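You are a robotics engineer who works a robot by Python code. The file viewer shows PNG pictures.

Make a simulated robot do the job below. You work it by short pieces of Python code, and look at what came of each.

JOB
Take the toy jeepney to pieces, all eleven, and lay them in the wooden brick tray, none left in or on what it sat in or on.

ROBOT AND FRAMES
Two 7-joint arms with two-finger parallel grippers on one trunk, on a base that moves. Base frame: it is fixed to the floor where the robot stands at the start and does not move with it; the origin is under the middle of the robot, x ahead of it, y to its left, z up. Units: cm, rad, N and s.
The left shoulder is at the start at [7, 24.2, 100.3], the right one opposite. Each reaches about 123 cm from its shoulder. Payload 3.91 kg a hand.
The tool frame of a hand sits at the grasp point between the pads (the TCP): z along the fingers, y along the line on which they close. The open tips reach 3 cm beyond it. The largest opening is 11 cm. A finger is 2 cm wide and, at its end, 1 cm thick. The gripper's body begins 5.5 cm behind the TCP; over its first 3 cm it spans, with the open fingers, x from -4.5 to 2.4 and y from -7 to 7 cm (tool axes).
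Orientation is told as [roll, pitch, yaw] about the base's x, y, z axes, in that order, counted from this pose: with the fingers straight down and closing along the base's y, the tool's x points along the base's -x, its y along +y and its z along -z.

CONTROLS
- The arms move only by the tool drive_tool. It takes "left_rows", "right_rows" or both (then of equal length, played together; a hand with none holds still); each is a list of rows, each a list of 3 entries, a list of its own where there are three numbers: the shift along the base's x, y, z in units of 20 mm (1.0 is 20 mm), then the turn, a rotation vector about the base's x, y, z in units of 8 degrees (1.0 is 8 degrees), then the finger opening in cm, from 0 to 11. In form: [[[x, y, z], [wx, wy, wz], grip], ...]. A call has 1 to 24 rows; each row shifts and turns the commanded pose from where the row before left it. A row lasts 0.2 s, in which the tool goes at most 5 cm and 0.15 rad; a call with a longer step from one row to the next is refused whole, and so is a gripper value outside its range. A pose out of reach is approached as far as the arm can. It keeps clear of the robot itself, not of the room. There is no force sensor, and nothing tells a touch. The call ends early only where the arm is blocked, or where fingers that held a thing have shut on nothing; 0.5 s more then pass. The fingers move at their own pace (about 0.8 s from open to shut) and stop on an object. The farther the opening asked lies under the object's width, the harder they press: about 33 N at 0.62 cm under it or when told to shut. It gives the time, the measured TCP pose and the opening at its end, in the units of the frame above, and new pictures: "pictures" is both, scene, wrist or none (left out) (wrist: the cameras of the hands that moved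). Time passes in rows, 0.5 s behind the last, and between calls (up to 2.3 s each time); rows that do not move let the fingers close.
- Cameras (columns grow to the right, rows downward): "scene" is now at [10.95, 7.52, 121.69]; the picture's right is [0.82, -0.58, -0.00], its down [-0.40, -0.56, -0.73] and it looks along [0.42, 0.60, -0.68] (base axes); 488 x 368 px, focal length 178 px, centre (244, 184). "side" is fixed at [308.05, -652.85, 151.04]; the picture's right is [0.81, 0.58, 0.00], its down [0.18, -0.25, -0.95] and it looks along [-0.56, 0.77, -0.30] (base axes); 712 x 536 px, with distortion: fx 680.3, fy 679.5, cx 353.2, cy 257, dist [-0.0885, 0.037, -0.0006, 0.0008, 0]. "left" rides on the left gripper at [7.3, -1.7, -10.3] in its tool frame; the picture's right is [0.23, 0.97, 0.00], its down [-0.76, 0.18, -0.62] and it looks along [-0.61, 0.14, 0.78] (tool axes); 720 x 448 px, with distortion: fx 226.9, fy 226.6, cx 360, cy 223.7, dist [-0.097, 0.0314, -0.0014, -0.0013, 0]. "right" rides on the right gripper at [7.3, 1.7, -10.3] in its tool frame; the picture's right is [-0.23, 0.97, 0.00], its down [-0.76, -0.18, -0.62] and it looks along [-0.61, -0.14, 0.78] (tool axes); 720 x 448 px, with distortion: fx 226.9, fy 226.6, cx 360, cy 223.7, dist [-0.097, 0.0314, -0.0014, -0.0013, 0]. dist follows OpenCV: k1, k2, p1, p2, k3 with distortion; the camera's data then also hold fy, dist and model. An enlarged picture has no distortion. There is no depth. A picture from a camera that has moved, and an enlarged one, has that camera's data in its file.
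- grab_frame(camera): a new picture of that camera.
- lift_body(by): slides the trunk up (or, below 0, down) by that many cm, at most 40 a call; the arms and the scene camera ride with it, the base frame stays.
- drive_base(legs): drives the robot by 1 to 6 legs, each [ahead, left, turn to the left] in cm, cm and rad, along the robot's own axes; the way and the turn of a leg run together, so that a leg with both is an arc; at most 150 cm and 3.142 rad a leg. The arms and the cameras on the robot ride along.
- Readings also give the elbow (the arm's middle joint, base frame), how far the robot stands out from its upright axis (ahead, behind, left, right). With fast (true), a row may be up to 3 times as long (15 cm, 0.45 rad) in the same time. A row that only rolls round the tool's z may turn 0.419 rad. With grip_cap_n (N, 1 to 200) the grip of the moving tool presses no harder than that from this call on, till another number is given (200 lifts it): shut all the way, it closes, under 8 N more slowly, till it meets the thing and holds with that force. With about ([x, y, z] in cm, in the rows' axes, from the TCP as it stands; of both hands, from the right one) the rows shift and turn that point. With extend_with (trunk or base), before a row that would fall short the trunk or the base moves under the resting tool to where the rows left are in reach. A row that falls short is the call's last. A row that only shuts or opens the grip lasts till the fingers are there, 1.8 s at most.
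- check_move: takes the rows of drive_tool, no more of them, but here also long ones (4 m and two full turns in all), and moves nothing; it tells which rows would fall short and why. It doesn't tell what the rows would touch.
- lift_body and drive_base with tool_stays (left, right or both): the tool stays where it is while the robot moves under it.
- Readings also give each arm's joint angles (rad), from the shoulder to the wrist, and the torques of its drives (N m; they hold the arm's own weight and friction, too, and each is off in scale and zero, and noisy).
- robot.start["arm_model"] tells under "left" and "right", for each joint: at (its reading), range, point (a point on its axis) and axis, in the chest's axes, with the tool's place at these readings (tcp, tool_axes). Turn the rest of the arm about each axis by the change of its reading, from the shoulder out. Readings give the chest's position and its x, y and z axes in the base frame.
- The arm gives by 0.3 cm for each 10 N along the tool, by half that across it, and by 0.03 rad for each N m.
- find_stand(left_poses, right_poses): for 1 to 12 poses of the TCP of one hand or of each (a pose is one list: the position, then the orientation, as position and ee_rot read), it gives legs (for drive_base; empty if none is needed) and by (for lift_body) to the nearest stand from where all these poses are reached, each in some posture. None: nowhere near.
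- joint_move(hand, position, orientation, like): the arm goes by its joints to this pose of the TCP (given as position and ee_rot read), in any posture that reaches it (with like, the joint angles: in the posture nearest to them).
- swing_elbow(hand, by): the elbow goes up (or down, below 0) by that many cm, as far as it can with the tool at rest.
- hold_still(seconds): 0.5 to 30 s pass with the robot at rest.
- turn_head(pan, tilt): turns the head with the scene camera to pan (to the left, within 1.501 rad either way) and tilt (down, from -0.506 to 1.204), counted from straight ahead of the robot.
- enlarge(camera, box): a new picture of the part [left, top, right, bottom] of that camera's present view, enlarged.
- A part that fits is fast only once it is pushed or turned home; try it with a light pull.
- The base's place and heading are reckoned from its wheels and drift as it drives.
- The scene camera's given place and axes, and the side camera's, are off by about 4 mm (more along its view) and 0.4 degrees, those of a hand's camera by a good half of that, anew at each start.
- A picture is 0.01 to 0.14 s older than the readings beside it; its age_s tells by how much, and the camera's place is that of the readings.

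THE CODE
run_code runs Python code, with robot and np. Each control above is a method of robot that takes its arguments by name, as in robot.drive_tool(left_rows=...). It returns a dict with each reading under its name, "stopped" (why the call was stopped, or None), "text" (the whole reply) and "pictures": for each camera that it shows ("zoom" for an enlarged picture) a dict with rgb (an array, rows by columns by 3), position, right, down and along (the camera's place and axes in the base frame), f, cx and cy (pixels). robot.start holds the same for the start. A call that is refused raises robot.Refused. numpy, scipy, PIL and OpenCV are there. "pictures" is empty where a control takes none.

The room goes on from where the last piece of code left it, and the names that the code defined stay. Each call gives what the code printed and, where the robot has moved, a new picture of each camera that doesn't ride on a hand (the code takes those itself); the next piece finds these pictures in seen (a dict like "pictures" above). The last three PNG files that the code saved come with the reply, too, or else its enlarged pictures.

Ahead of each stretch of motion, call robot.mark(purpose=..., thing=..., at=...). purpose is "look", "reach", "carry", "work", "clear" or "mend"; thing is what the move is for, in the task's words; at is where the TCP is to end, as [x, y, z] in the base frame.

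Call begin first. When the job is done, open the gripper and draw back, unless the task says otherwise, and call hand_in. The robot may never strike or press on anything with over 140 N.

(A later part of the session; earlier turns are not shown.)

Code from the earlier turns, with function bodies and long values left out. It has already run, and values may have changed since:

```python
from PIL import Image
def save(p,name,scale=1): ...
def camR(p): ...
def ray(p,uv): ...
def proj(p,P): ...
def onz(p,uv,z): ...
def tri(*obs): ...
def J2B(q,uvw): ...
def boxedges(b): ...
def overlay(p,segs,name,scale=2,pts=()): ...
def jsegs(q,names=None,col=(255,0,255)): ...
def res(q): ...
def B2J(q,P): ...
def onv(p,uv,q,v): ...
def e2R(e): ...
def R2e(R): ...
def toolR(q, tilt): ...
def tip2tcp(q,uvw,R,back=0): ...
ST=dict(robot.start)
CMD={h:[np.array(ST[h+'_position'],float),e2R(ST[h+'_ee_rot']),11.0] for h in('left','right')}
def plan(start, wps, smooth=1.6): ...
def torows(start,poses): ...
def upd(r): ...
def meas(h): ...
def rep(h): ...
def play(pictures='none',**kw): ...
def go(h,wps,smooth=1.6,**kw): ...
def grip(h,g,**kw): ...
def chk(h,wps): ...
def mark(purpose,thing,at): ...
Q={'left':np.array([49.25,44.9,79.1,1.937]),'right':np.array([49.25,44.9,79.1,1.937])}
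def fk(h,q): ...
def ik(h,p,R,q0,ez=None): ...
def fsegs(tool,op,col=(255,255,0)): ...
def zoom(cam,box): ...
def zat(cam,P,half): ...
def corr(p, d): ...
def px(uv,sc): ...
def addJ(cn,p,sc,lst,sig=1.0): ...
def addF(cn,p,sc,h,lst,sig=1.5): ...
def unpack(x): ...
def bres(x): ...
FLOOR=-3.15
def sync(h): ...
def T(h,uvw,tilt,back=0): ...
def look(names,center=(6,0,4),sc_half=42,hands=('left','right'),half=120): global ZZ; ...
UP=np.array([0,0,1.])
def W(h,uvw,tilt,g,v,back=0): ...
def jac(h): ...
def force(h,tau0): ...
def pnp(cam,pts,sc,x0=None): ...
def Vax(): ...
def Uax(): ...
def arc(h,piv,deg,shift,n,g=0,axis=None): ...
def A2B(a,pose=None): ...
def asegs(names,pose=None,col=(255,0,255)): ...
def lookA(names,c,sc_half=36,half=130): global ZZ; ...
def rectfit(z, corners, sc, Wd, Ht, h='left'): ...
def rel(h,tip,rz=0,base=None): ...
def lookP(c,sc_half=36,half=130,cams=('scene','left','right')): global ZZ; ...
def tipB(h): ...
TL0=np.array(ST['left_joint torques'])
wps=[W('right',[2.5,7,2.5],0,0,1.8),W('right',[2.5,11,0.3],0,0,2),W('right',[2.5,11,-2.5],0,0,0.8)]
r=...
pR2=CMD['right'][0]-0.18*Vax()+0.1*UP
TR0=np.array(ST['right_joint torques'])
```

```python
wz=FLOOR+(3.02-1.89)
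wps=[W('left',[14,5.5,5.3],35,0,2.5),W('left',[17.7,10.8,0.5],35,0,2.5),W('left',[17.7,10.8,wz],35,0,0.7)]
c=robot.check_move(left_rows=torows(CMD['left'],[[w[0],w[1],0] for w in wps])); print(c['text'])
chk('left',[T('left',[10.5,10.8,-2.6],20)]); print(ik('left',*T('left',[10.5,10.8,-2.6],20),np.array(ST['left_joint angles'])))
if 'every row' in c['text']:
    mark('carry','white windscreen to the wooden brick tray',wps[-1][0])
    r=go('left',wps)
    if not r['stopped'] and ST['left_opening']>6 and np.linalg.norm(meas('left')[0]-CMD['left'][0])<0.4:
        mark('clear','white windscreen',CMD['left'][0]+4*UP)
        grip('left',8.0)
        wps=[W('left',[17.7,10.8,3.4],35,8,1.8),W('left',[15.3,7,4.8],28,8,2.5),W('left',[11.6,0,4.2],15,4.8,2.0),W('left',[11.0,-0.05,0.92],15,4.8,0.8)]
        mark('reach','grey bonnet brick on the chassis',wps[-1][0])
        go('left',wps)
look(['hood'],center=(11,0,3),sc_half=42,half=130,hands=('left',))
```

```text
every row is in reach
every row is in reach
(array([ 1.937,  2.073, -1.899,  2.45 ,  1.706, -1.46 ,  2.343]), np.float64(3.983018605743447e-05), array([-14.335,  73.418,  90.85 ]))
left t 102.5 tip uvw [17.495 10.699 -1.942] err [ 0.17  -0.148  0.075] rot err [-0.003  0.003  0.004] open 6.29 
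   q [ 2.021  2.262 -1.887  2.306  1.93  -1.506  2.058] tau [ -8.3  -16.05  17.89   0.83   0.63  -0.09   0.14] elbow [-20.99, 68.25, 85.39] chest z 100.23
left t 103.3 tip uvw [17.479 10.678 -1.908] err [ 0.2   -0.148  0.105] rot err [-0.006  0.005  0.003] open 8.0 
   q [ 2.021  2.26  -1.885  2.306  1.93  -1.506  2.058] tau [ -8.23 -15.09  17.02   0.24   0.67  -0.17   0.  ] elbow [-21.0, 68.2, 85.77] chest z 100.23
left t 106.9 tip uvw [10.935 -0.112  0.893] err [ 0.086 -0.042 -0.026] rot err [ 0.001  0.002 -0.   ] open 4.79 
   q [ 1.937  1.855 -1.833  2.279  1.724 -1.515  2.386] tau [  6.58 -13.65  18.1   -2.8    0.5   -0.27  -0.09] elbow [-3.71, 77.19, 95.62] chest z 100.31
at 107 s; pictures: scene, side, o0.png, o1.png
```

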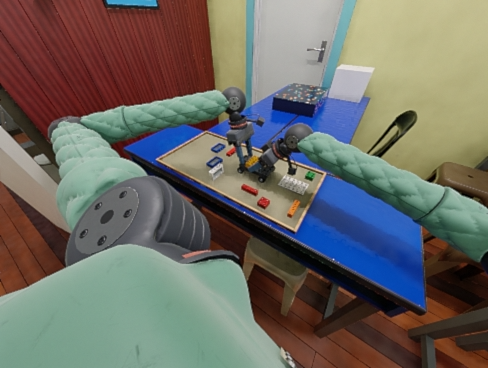

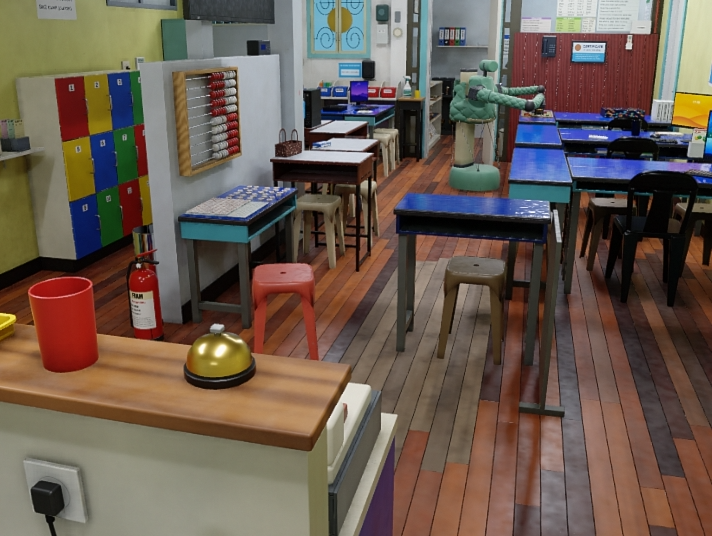

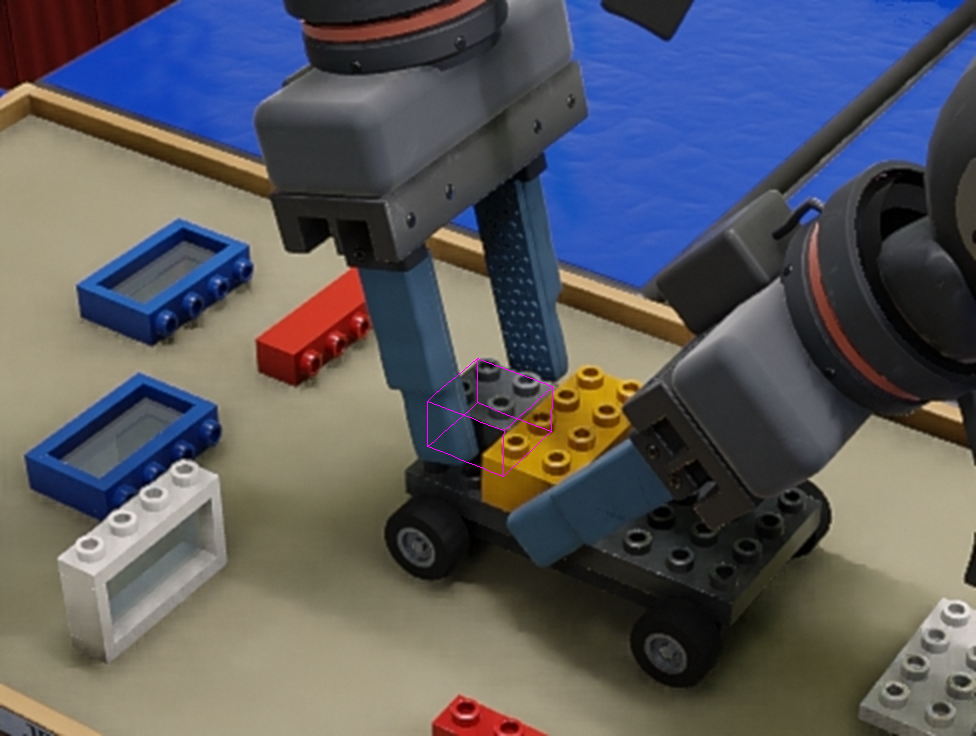

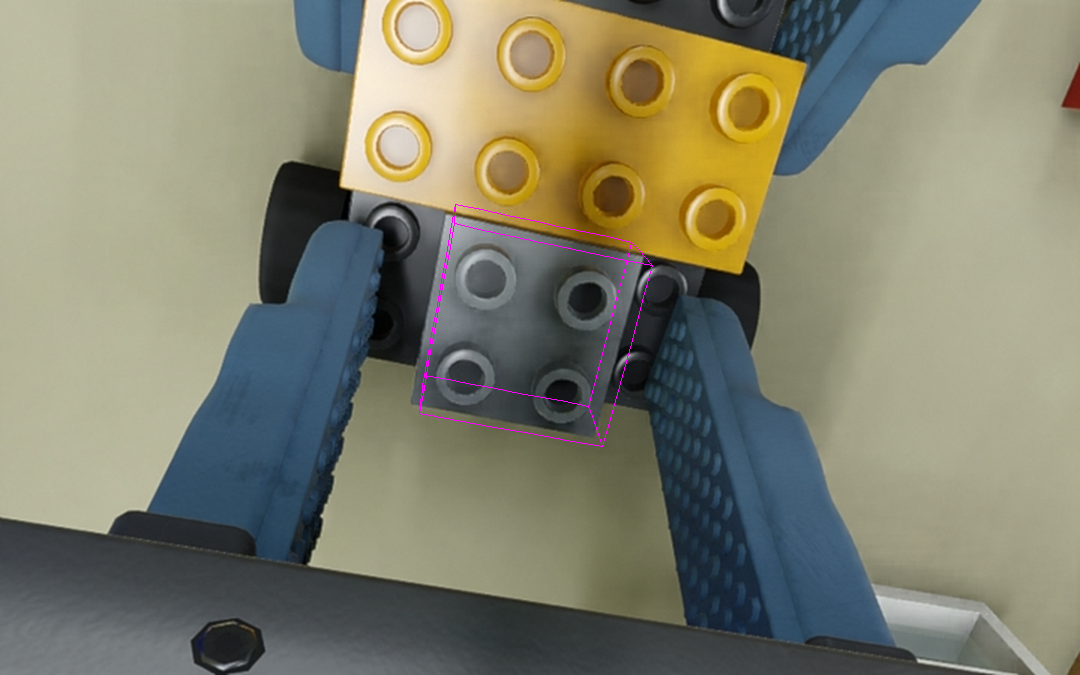

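```python
grip('left',0)
if 2.8<ST['left_opening']<3.3:
    mark('work','grey bonnet brick: pull it off the chassis',CMD['left'][0]+1.6*UP)
    go('left',[(CMD['left'][0]+0.8*UP,None,0,0.35),(CMD['left'][0]+1.6*UP+0.2*Uax(),None,0,0.4)],smooth=1); rep('right'); print(force('right',TR0))
look(['chassis'],center=(9,0,2),sc_half=32,half=130,hands=('left',))
```

```text
left t 108.2 tip uvw [10.894 -0.1    0.933] err [ 0.096 -0.082  0.014] rot err [ 0.001  0.003 -0.001] open 3.04 
   q [ 1.937  1.854 -1.833  2.279  1.726 -1.515  2.386] tau [  5.64 -14.8   17.12  -2.92   0.14  -0.3    0.29] elbow [-3.14, 77.1, 95.48] chest z 100.32
left t 109.8 tip uvw [11.106 -0.121  2.545] err [ 0.108 -0.058  0.024] rot err [-0.001  0.003 -0.001] open 3.04 
   q [ 1.963  1.854 -1.815  2.274  1.749 -1.552  2.389] tau [  7.97 -15.5   18.21  -4.19   0.26  -0.17   0.  ] elbow [-3.61, 77.3, 94.8] chest z 100.31
right t 109.8 tip uvw [ 7.211 -0.047 -0.553] err [-0.141  0.059 -0.157] rot err [-0.001  0.008  0.004] open 6.31 
   q [ 1.377 -0.157 -1.497  1.651  1.513 -0.956 -0.19 ] tau [56.99 -2.86 26.11  4.72 -0.04  0.51 -0.2 ] elbow [58.8, -12.25, 90.62] chest z 100.31
(array([-0.29 , -4.351,  3.835]), array([-0.079, -0.062,  0.448]))
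at 110 s; pictures: scene, side, o0.png, o1.png
```

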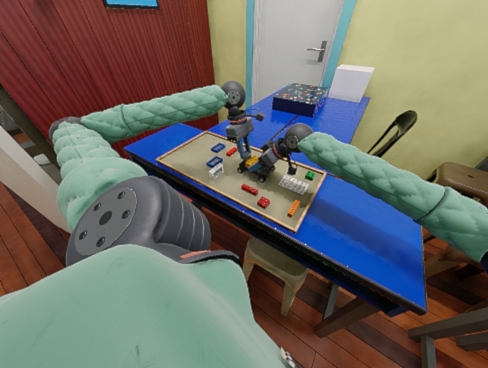

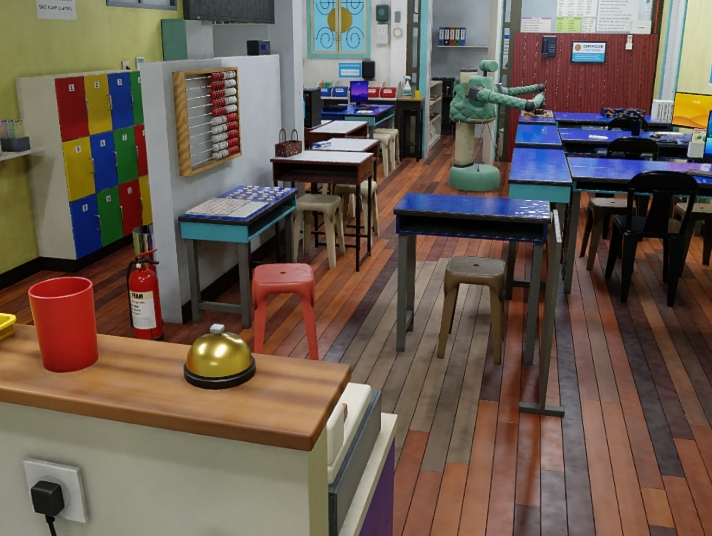

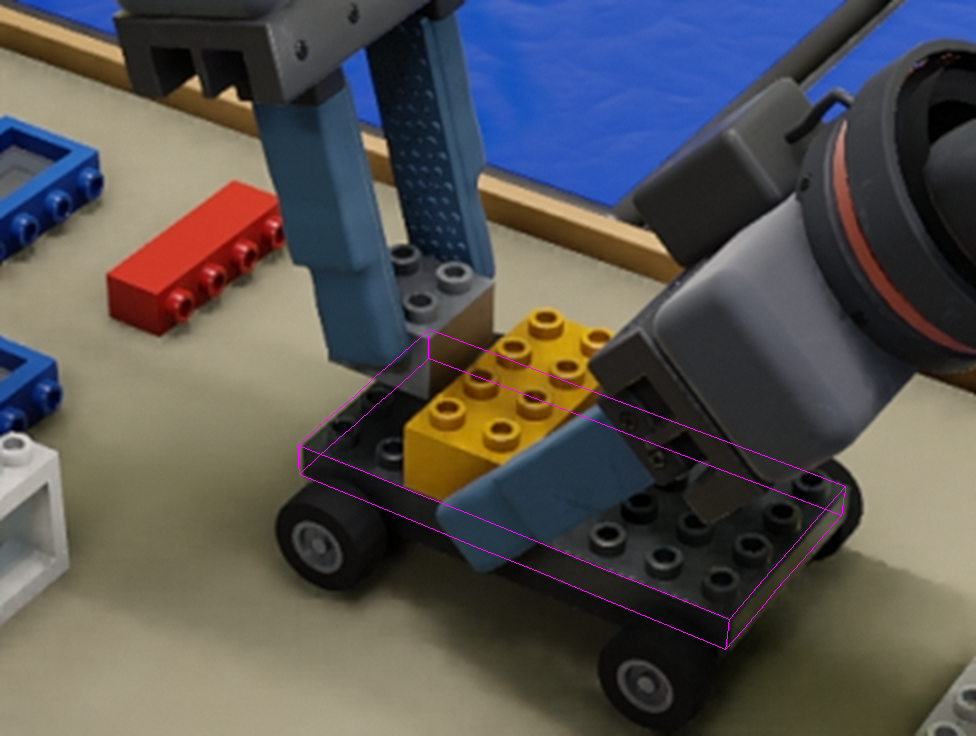

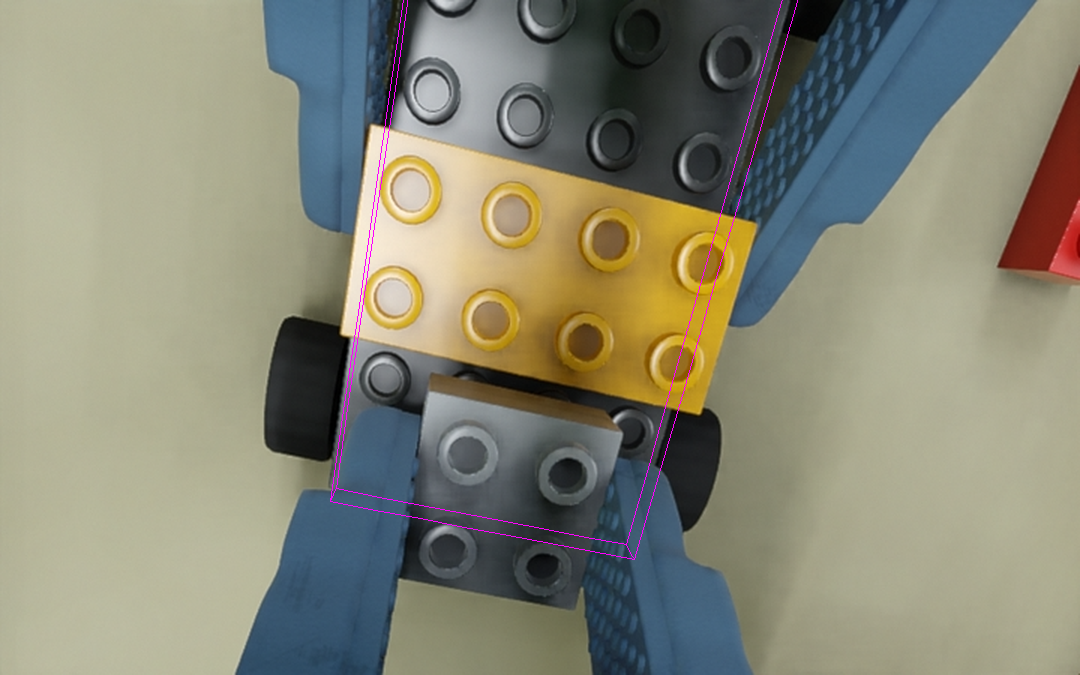

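```python
wps=[W('left',[15.5,-5,2.7],15,0,2),W('left',[17,-7.5,0.3],15,0,2),W('left',[17,-7.5,FLOOR+0.9],15,0,0.8)]
mark('carry','grey bonnet brick to the wooden brick tray',wps[-1][0])
r=go('left',wps)
if not r['stopped'] and ST['left_opening']>2.8 and np.linalg.norm(meas('left')[0]-CMD['left'][0])<0.4:
    mark('clear','grey bonnet brick',CMD['left'][0]+3*UP)
    play(left=[[*CMD['left'][:2],4.8]],right=[[*CMD['right'][:2],7.4]])
    pl=plan(CMD['left'],[W('left',[17,-7.5,0.8],15,4.8,1.5),W('left',[14,-4,3.8],17,8,2.2),W('left',[8.7,-0.05,3.9],20,8,2.0),W('left',[7.9,-0.05,0.62],20,8,0.9)])
    pr=plan(CMD['right'],[W('right',[5.65,-0.18,-1.05],-42,7.4,0.5)])
    pr+= [pr[-1]]*2+[[pr[-1][0],pr[-1][1],0]]
    mark('reach','yellow brick; right hand steadies the chassis plate',pl[-1][0])
    play(left=pl,right=pr)
look(['chassis'],center=(7,0,1),sc_half=36,half=130)
```

```text
left t 112.4 tip uvw [16.858 -7.466 -2.227] err [ 0.03  -0.146  0.024] rot err [ 0.001  0.003 -0.001] open 3.04 
   q [ 1.944  1.812 -1.908  2.07   1.709 -1.477  2.21 ] tau [  9.68 -15.42  19.25  -1.02   0.4   -0.34   0.27] elbow [-1.31, 77.63, 95.86] chest z 100.4
left t 113.4 tip uvw [16.854 -7.493 -2.226] err [ 0.06  -0.136  0.024] rot err [-0.001  0.005  0.001] open 4.84 
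   q [ 1.944  1.812 -1.908  2.068  1.71  -1.478  2.21 ] tau [  9.88 -15.35  18.93  -2.27   0.22  -0.24   0.12] elbow [-1.31, 77.63, 95.86] chest z 100.4
right t 113.4 tip uvw [ 7.086 -0.223 -0.411] err [ 0.049  0.009 -0.007] rot err [-0.003  0.001  0.001] open 7.41 
   q [ 1.379 -0.157 -1.501  1.649  1.508 -0.958 -0.187] tau [58.36 -2.46 27.    4.33  0.45  0.59  0.07] elbow [58.81, -12.1, 90.7] chest z 100.4
left t 116.7 tip uvw [ 7.806 -0.132  0.509] err [ 0.121 -0.066 -0.107] rot err [0.002 0.005 0.004] open 8.06 
   q [ 1.943  1.838 -1.862  2.292  1.768 -1.428  2.407] tau [  7.15 -15.05  18.27  -2.22   0.31   0.07  -0.11] elbow [-2.4, 77.3, 95.24] chest z 100.04
right t 116.7 tip uvw [ 5.746 -0.056 -1.001] err [-0.147  0.051  0.053] rot err [-0.003  0.002 -0.   ] open 6.28 
   q [ 1.379 -0.133 -1.506  1.669  1.515 -0.953 -0.194] tau [55.13 -4.37 24.21  5.09  0.92 -0.11 -0.05] elbow [59.31, -13.49, 90.34] chest z 100.04
at 118 s; pictures: scene, side, o0.png, o1.png, o2.png
```

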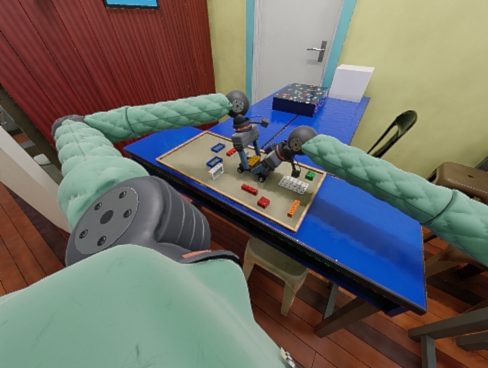

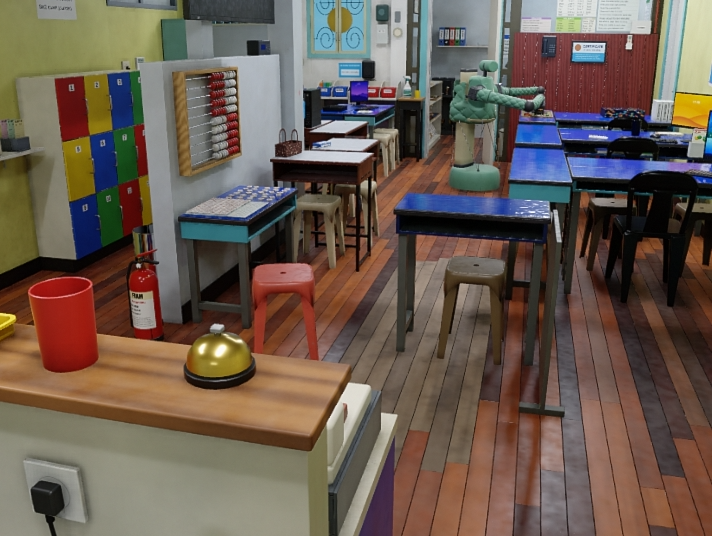

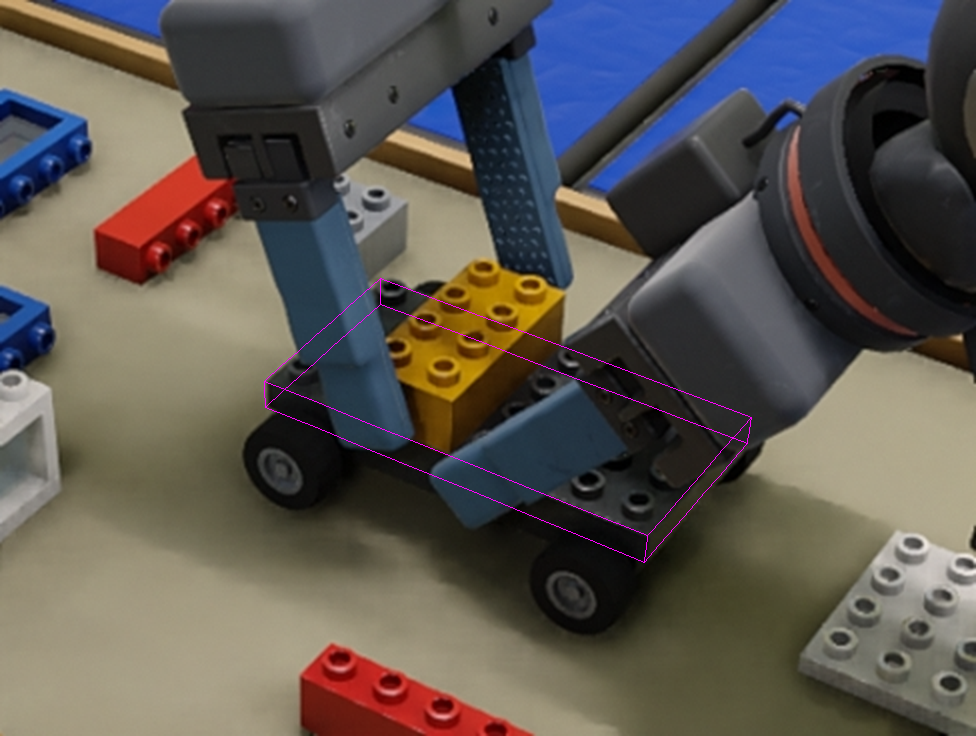

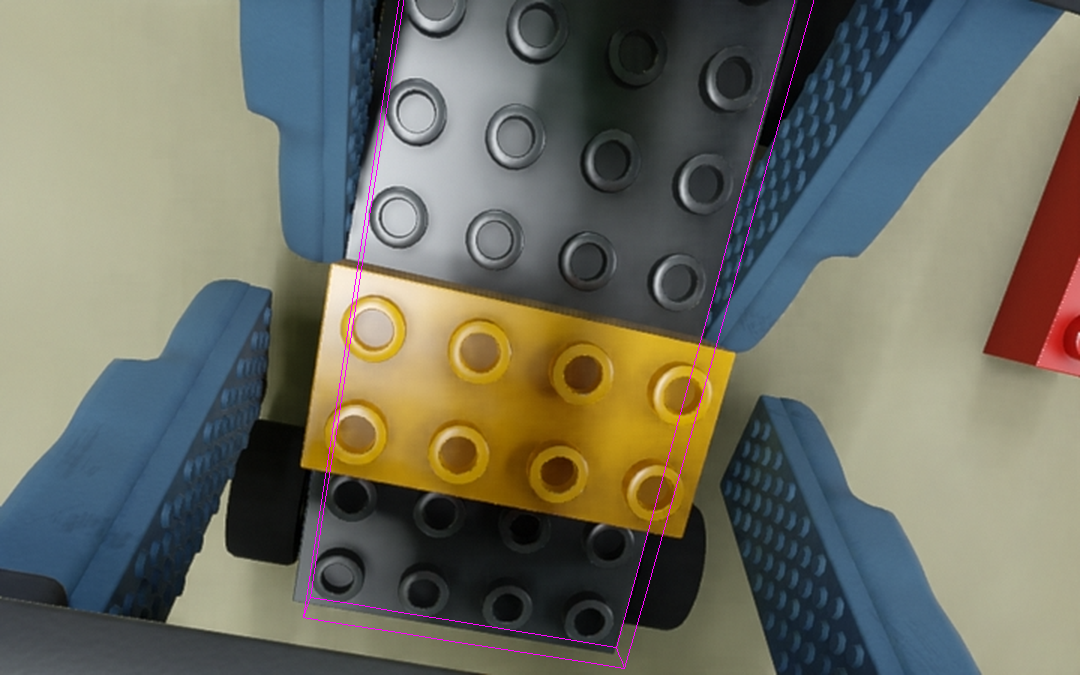

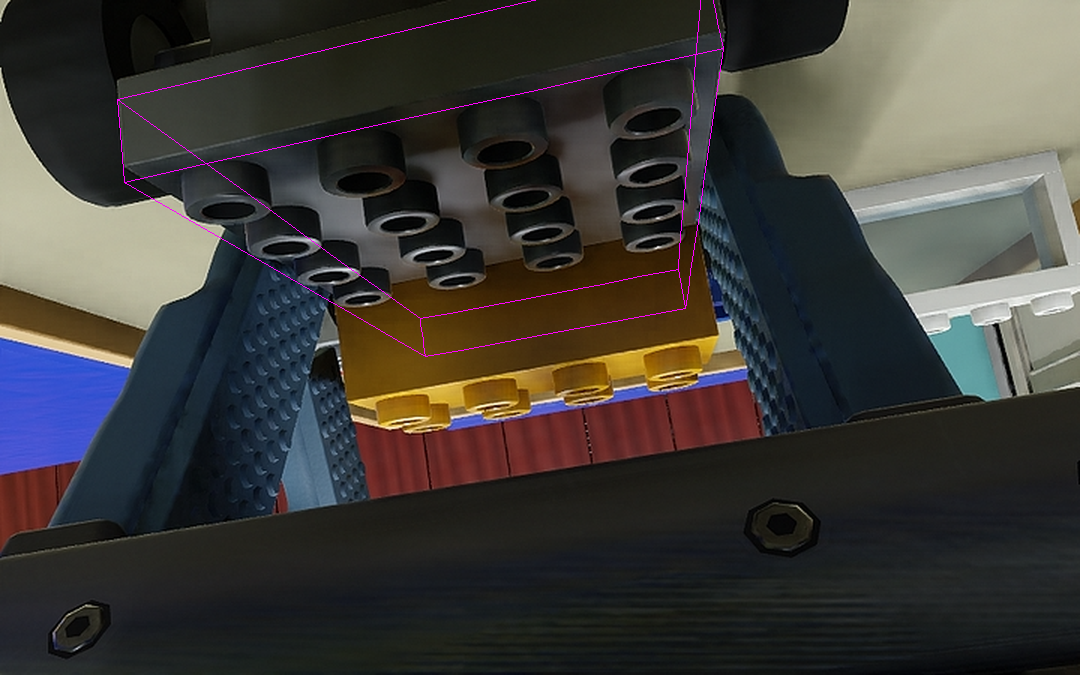

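```python
play(left=[[CMD['left'][0]+0.08*UP,CMD['left'][1],0]]*2)
TR0=np.array(ST['right_joint torques'])
Y0=zoom('left',[240,130,480,280])
if 6.1<ST['left_opening']<6.5:
    ps=arc('left',J2B(Q['left'],[9.5,0,0])[0],9,0.25*UP,4)
    ps+=[[ps[-1][0]+d*UP,ps[-1][1],0] for d in(.3,.65,1.0,1.3,1.45)]
    mark('work','yellow brick: pull it off the chassis',ps[-1][0])
    play(left=ps); rep('right'); print(force('right',TR0))
look(['chassis'],center=(7,0,1),sc_half=32,half=130,hands=())
Y1=zoom('left',[240,130,480,280]); Image.fromarray(np.vstack([Y0['rgb'],Y1['rgb']])).save('o1.png')
```

```text
left t 118.5 tip uvw [ 7.799 -0.11   0.541] err [ 0.101 -0.076 -0.157] rot err [0.001 0.004 0.004] open 6.28 
   q [ 1.943  1.838 -1.861  2.29   1.77  -1.428  2.407] tau [  6.99 -12.68  19.39  -2.81   0.39  -0.34   0.24] elbow [-2.4, 77.3, 95.24] chest z 100.04
left t 120.5 tip uvw [ 8.025 -0.107  2.634] err [ 0.074  0.015 -0.003] rot err [ 0.001  0.007 -0.001] open 6.28 
   q [ 1.986  1.887 -1.868  2.26   1.897 -1.379  2.325] tau [  6.9  -17.14  17.44  -2.88   0.56  -0.15   0.01] elbow [-5.05, 76.63, 94.3] chest z 100.32
right t 120.5 tip uvw [ 5.748 -0.021 -1.007] err [-0.167  0.041  0.043] rot err [-0.001  0.003  0.005] open 6.28 
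   q [ 1.377 -0.131 -1.508  1.67   1.515 -0.949 -0.195] tau [57.36 -3.99 23.79  6.4   0.42  0.24  0.  ] elbow [59.14, -13.48, 90.16] chest z 100.32
(array([0.536, 2.658, 3.201]), array([-0.069,  0.006, -0.119]))
at 122 s; pictures: scene, side, o0.png, o1.png
```

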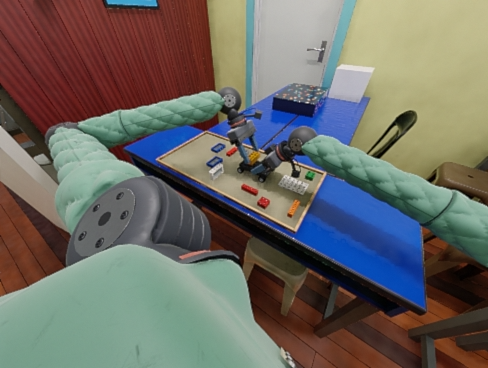

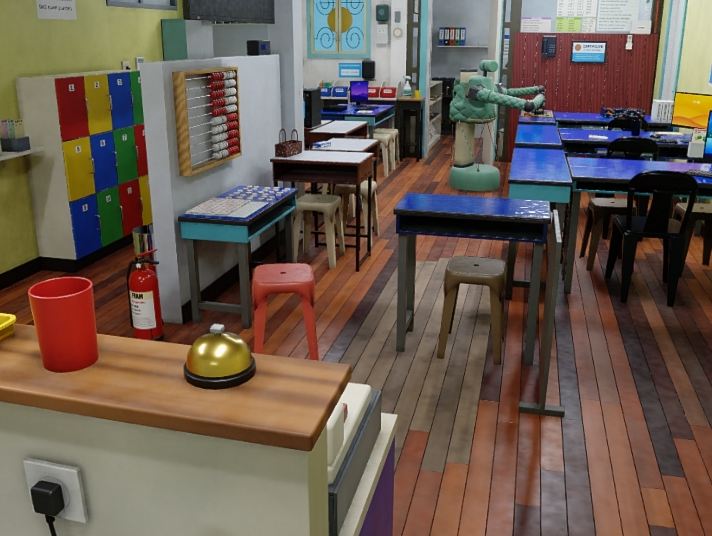

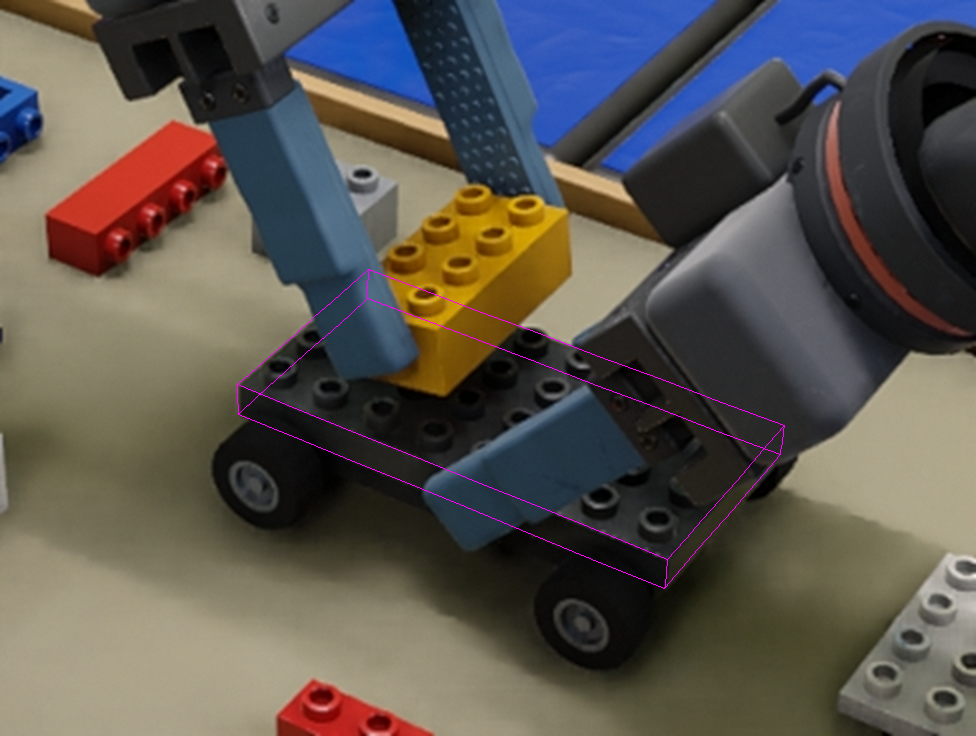

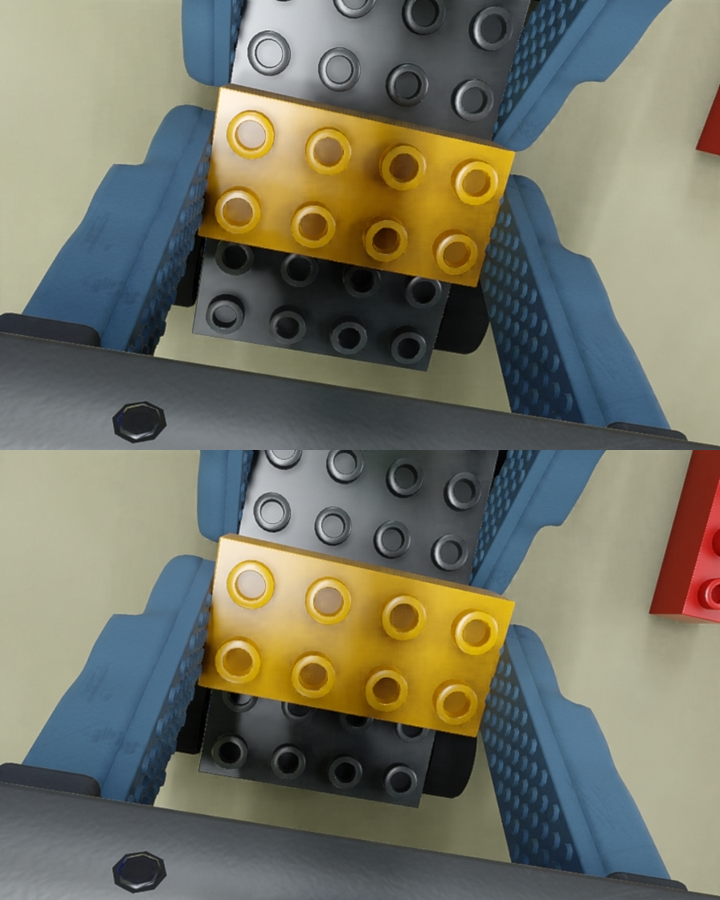

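```python
pl=plan(CMD['left'],[W('left',[10.5,9.0,2.8],22,0,2.0),W('left',[10.8,10.8,0.3],20,0,1.8),W('left',[10.8,10.8,FLOOR+0.56],20,0,0.8)])
st=[CMD['right'][0],CMD['right'][1],8.0]
pr=[st]*4+plan(st,[W('right',[5.65,-0.18,-1.05],-42,8,1.5,back=4.5),W('right',[-3,0,12],-32,8,2.5)])
mark('carry','yellow brick to the wooden brick tray',pl[-1][0])
r=play(left=pl,right=pr)
if not r['stopped'] and ST['left_opening']>6 and np.linalg.norm(meas('left')[0]-CMD['left'][0])<0.4:
    wps=[W('left',[10.8,10.8,2.0],20,8,1.6),W('left',[15,6,13],25,8,2.8)]
    mark('clear','yellow brick',wps[-1][0])
    grip('left',8.0)
    go('left',wps)
save(zoom('scene',[150,110,335,245]),'o0.png',2.5)
save(zat('scene',J2B(Q['right'],(18,1,-2)),42),'o1.png',2)
save(zat('scene',J2B(Q['right'],(-5,2,-2)),50),'o2.png',2)
```

```text
left t 125.4 tip uvw [10.708 10.748 -2.582] err [ 0.084 -0.051  0.003] rot err [-0.006  0.002  0.003] open 6.28 
   q [ 1.925  2.091 -1.873  2.464  1.717 -1.463  2.34 ] tau [ -3.48 -12.28  15.76   0.75   0.44  -0.34   0.01] elbow [-15.02, 72.9, 91.17] chest z 100.34
right t 125.4 tip uvw [-2.834  0.041 11.892] err [-0.086  0.137 -0.112] rot err [ 0.001  0.005 -0.   ] open 7.98 
   q [ 1.573 -0.044 -1.388  1.738  1.688 -1.194 -0.162] tau [58.64  1.61 25.76  0.36  0.74  0.34  0.03] elbow [60.55, -18.01, 101.24] chest z 100.34
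left t 126.0 tip uvw [10.7   10.732 -2.717] err [ 0.094 -0.071 -0.127] rot err [ 0.001 -0.002  0.001] open 7.98 
   q [ 1.923  2.091 -1.873  2.47   1.709 -1.461  2.344] tau [ -3.78 -12.14  15.13  -1.79   0.35  -0.18  -0.01] elbow [-14.77, 73.04, 91.14] chest z 100.34
left t 128.6 tip uvw [14.922  6.014 13.08 ] err [ 0.023 -0.082  0.083] rot err [0.001 0.003 0.002] open 7.98 
   q [ 2.037  1.997 -1.6    2.283  2.019 -1.698  2.351] tau [ -0.31 -18.18  15.56  -4.51   0.46  -0.12   0.18] elbow [-9.86, 75.11, 91.61] chest z 100.36
at 129 s; pictures: scene, side, o0.png, o1.png, o2.png
```

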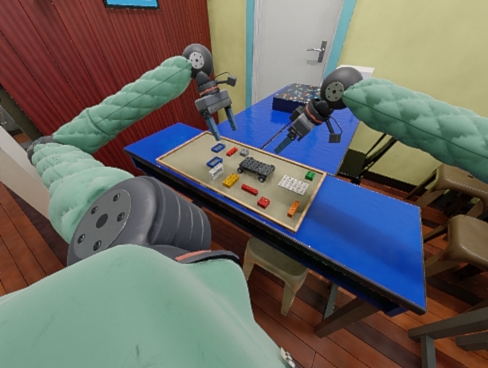

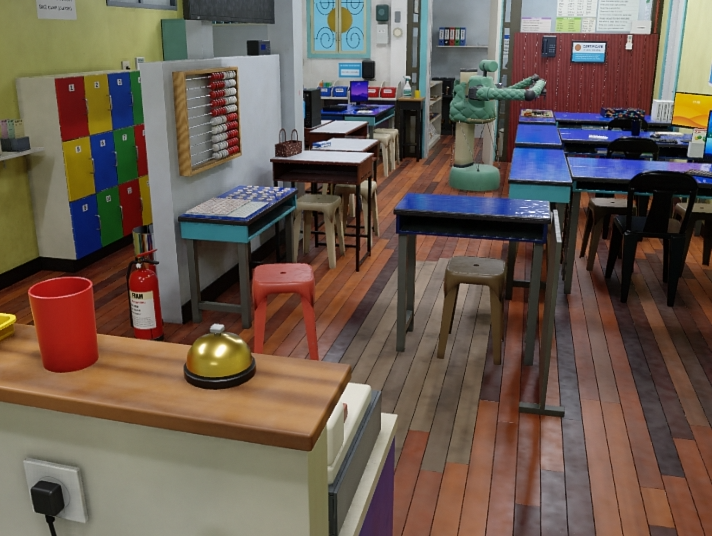

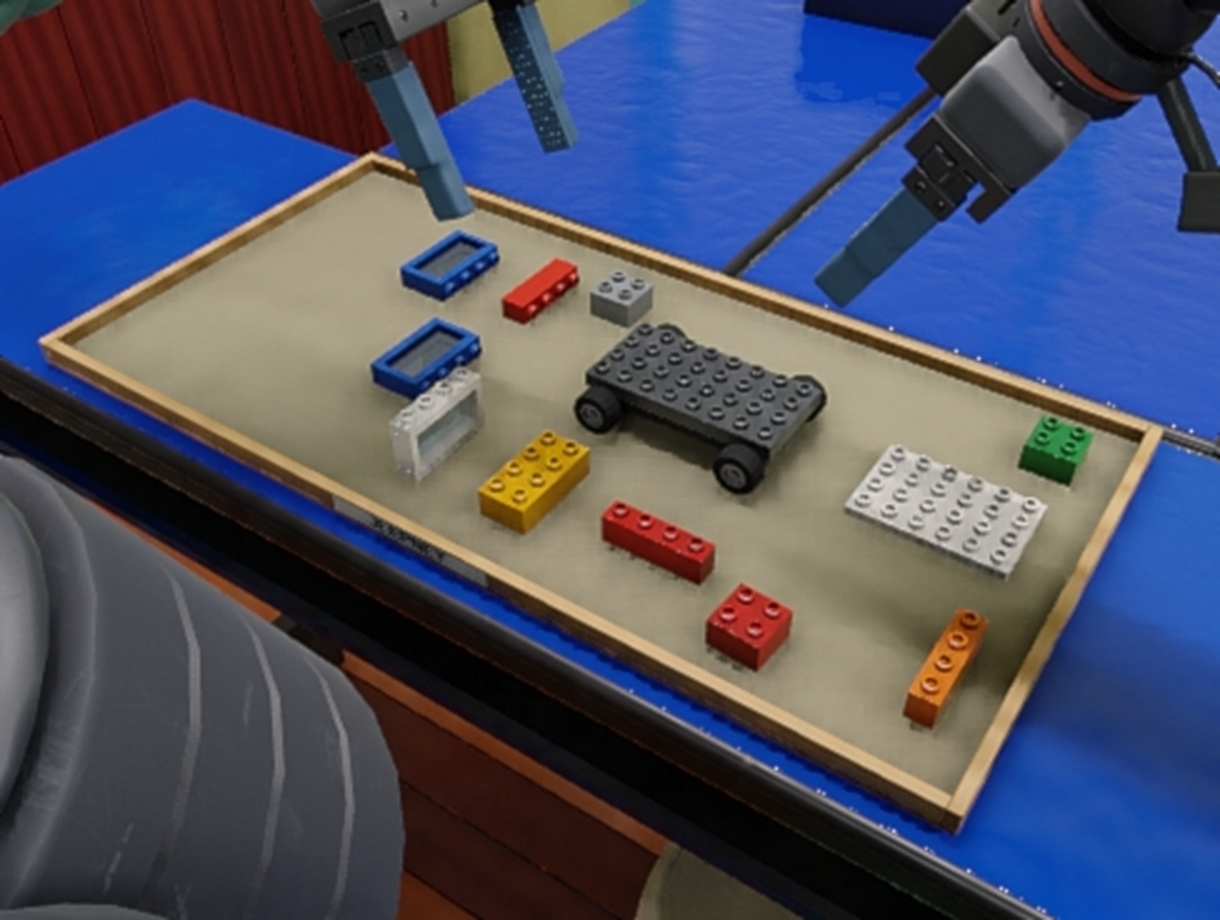

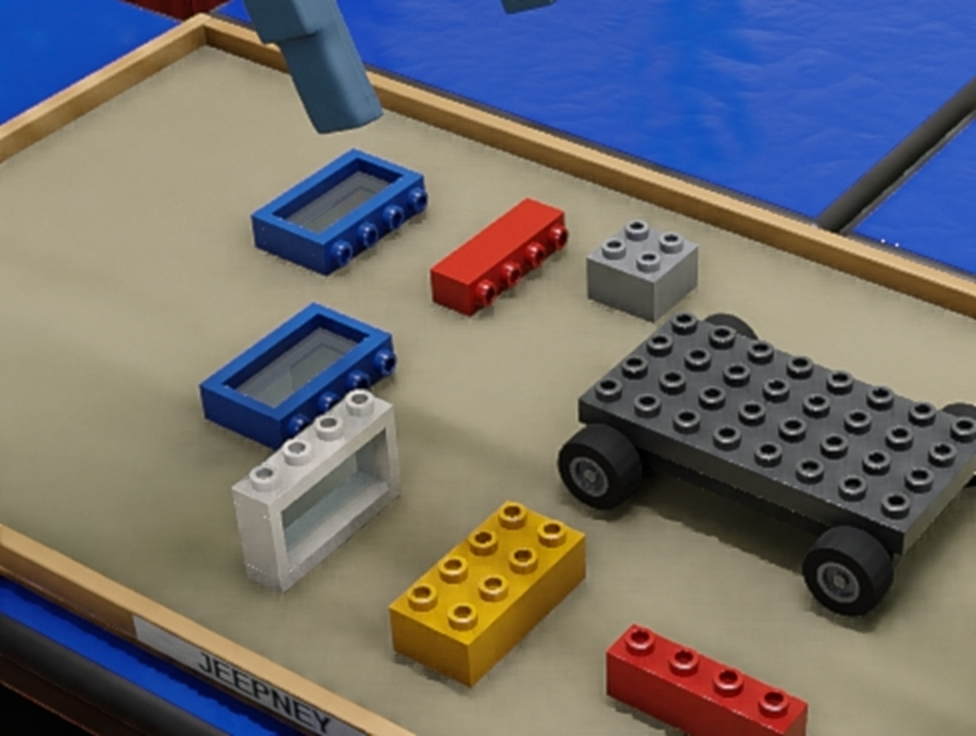

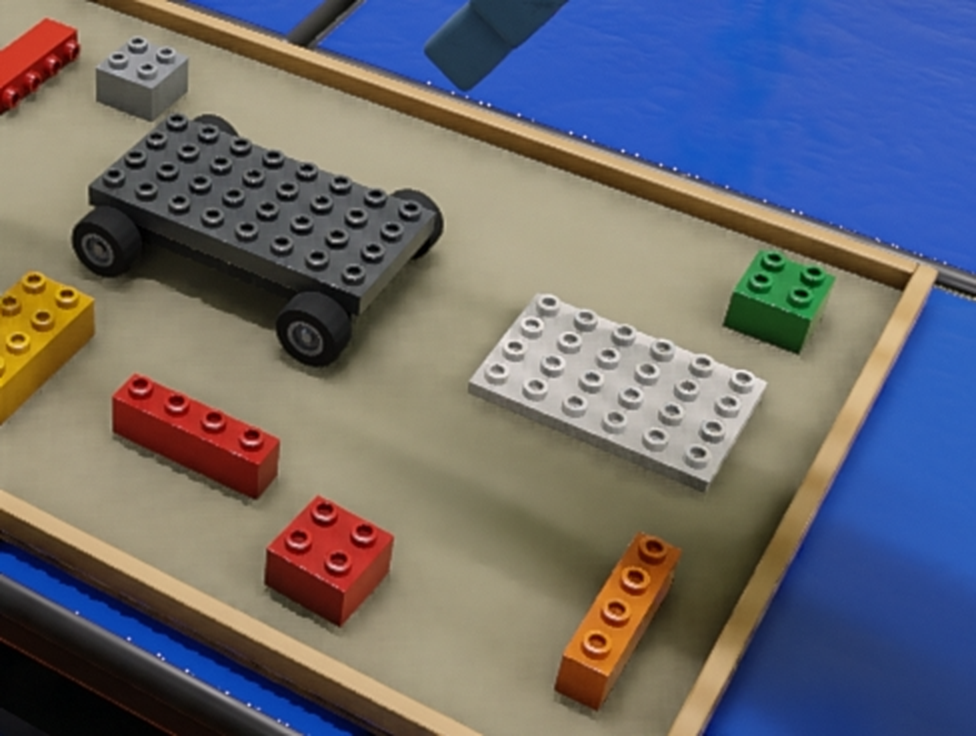

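Request:
hand_in()

```text
Handed in.
```

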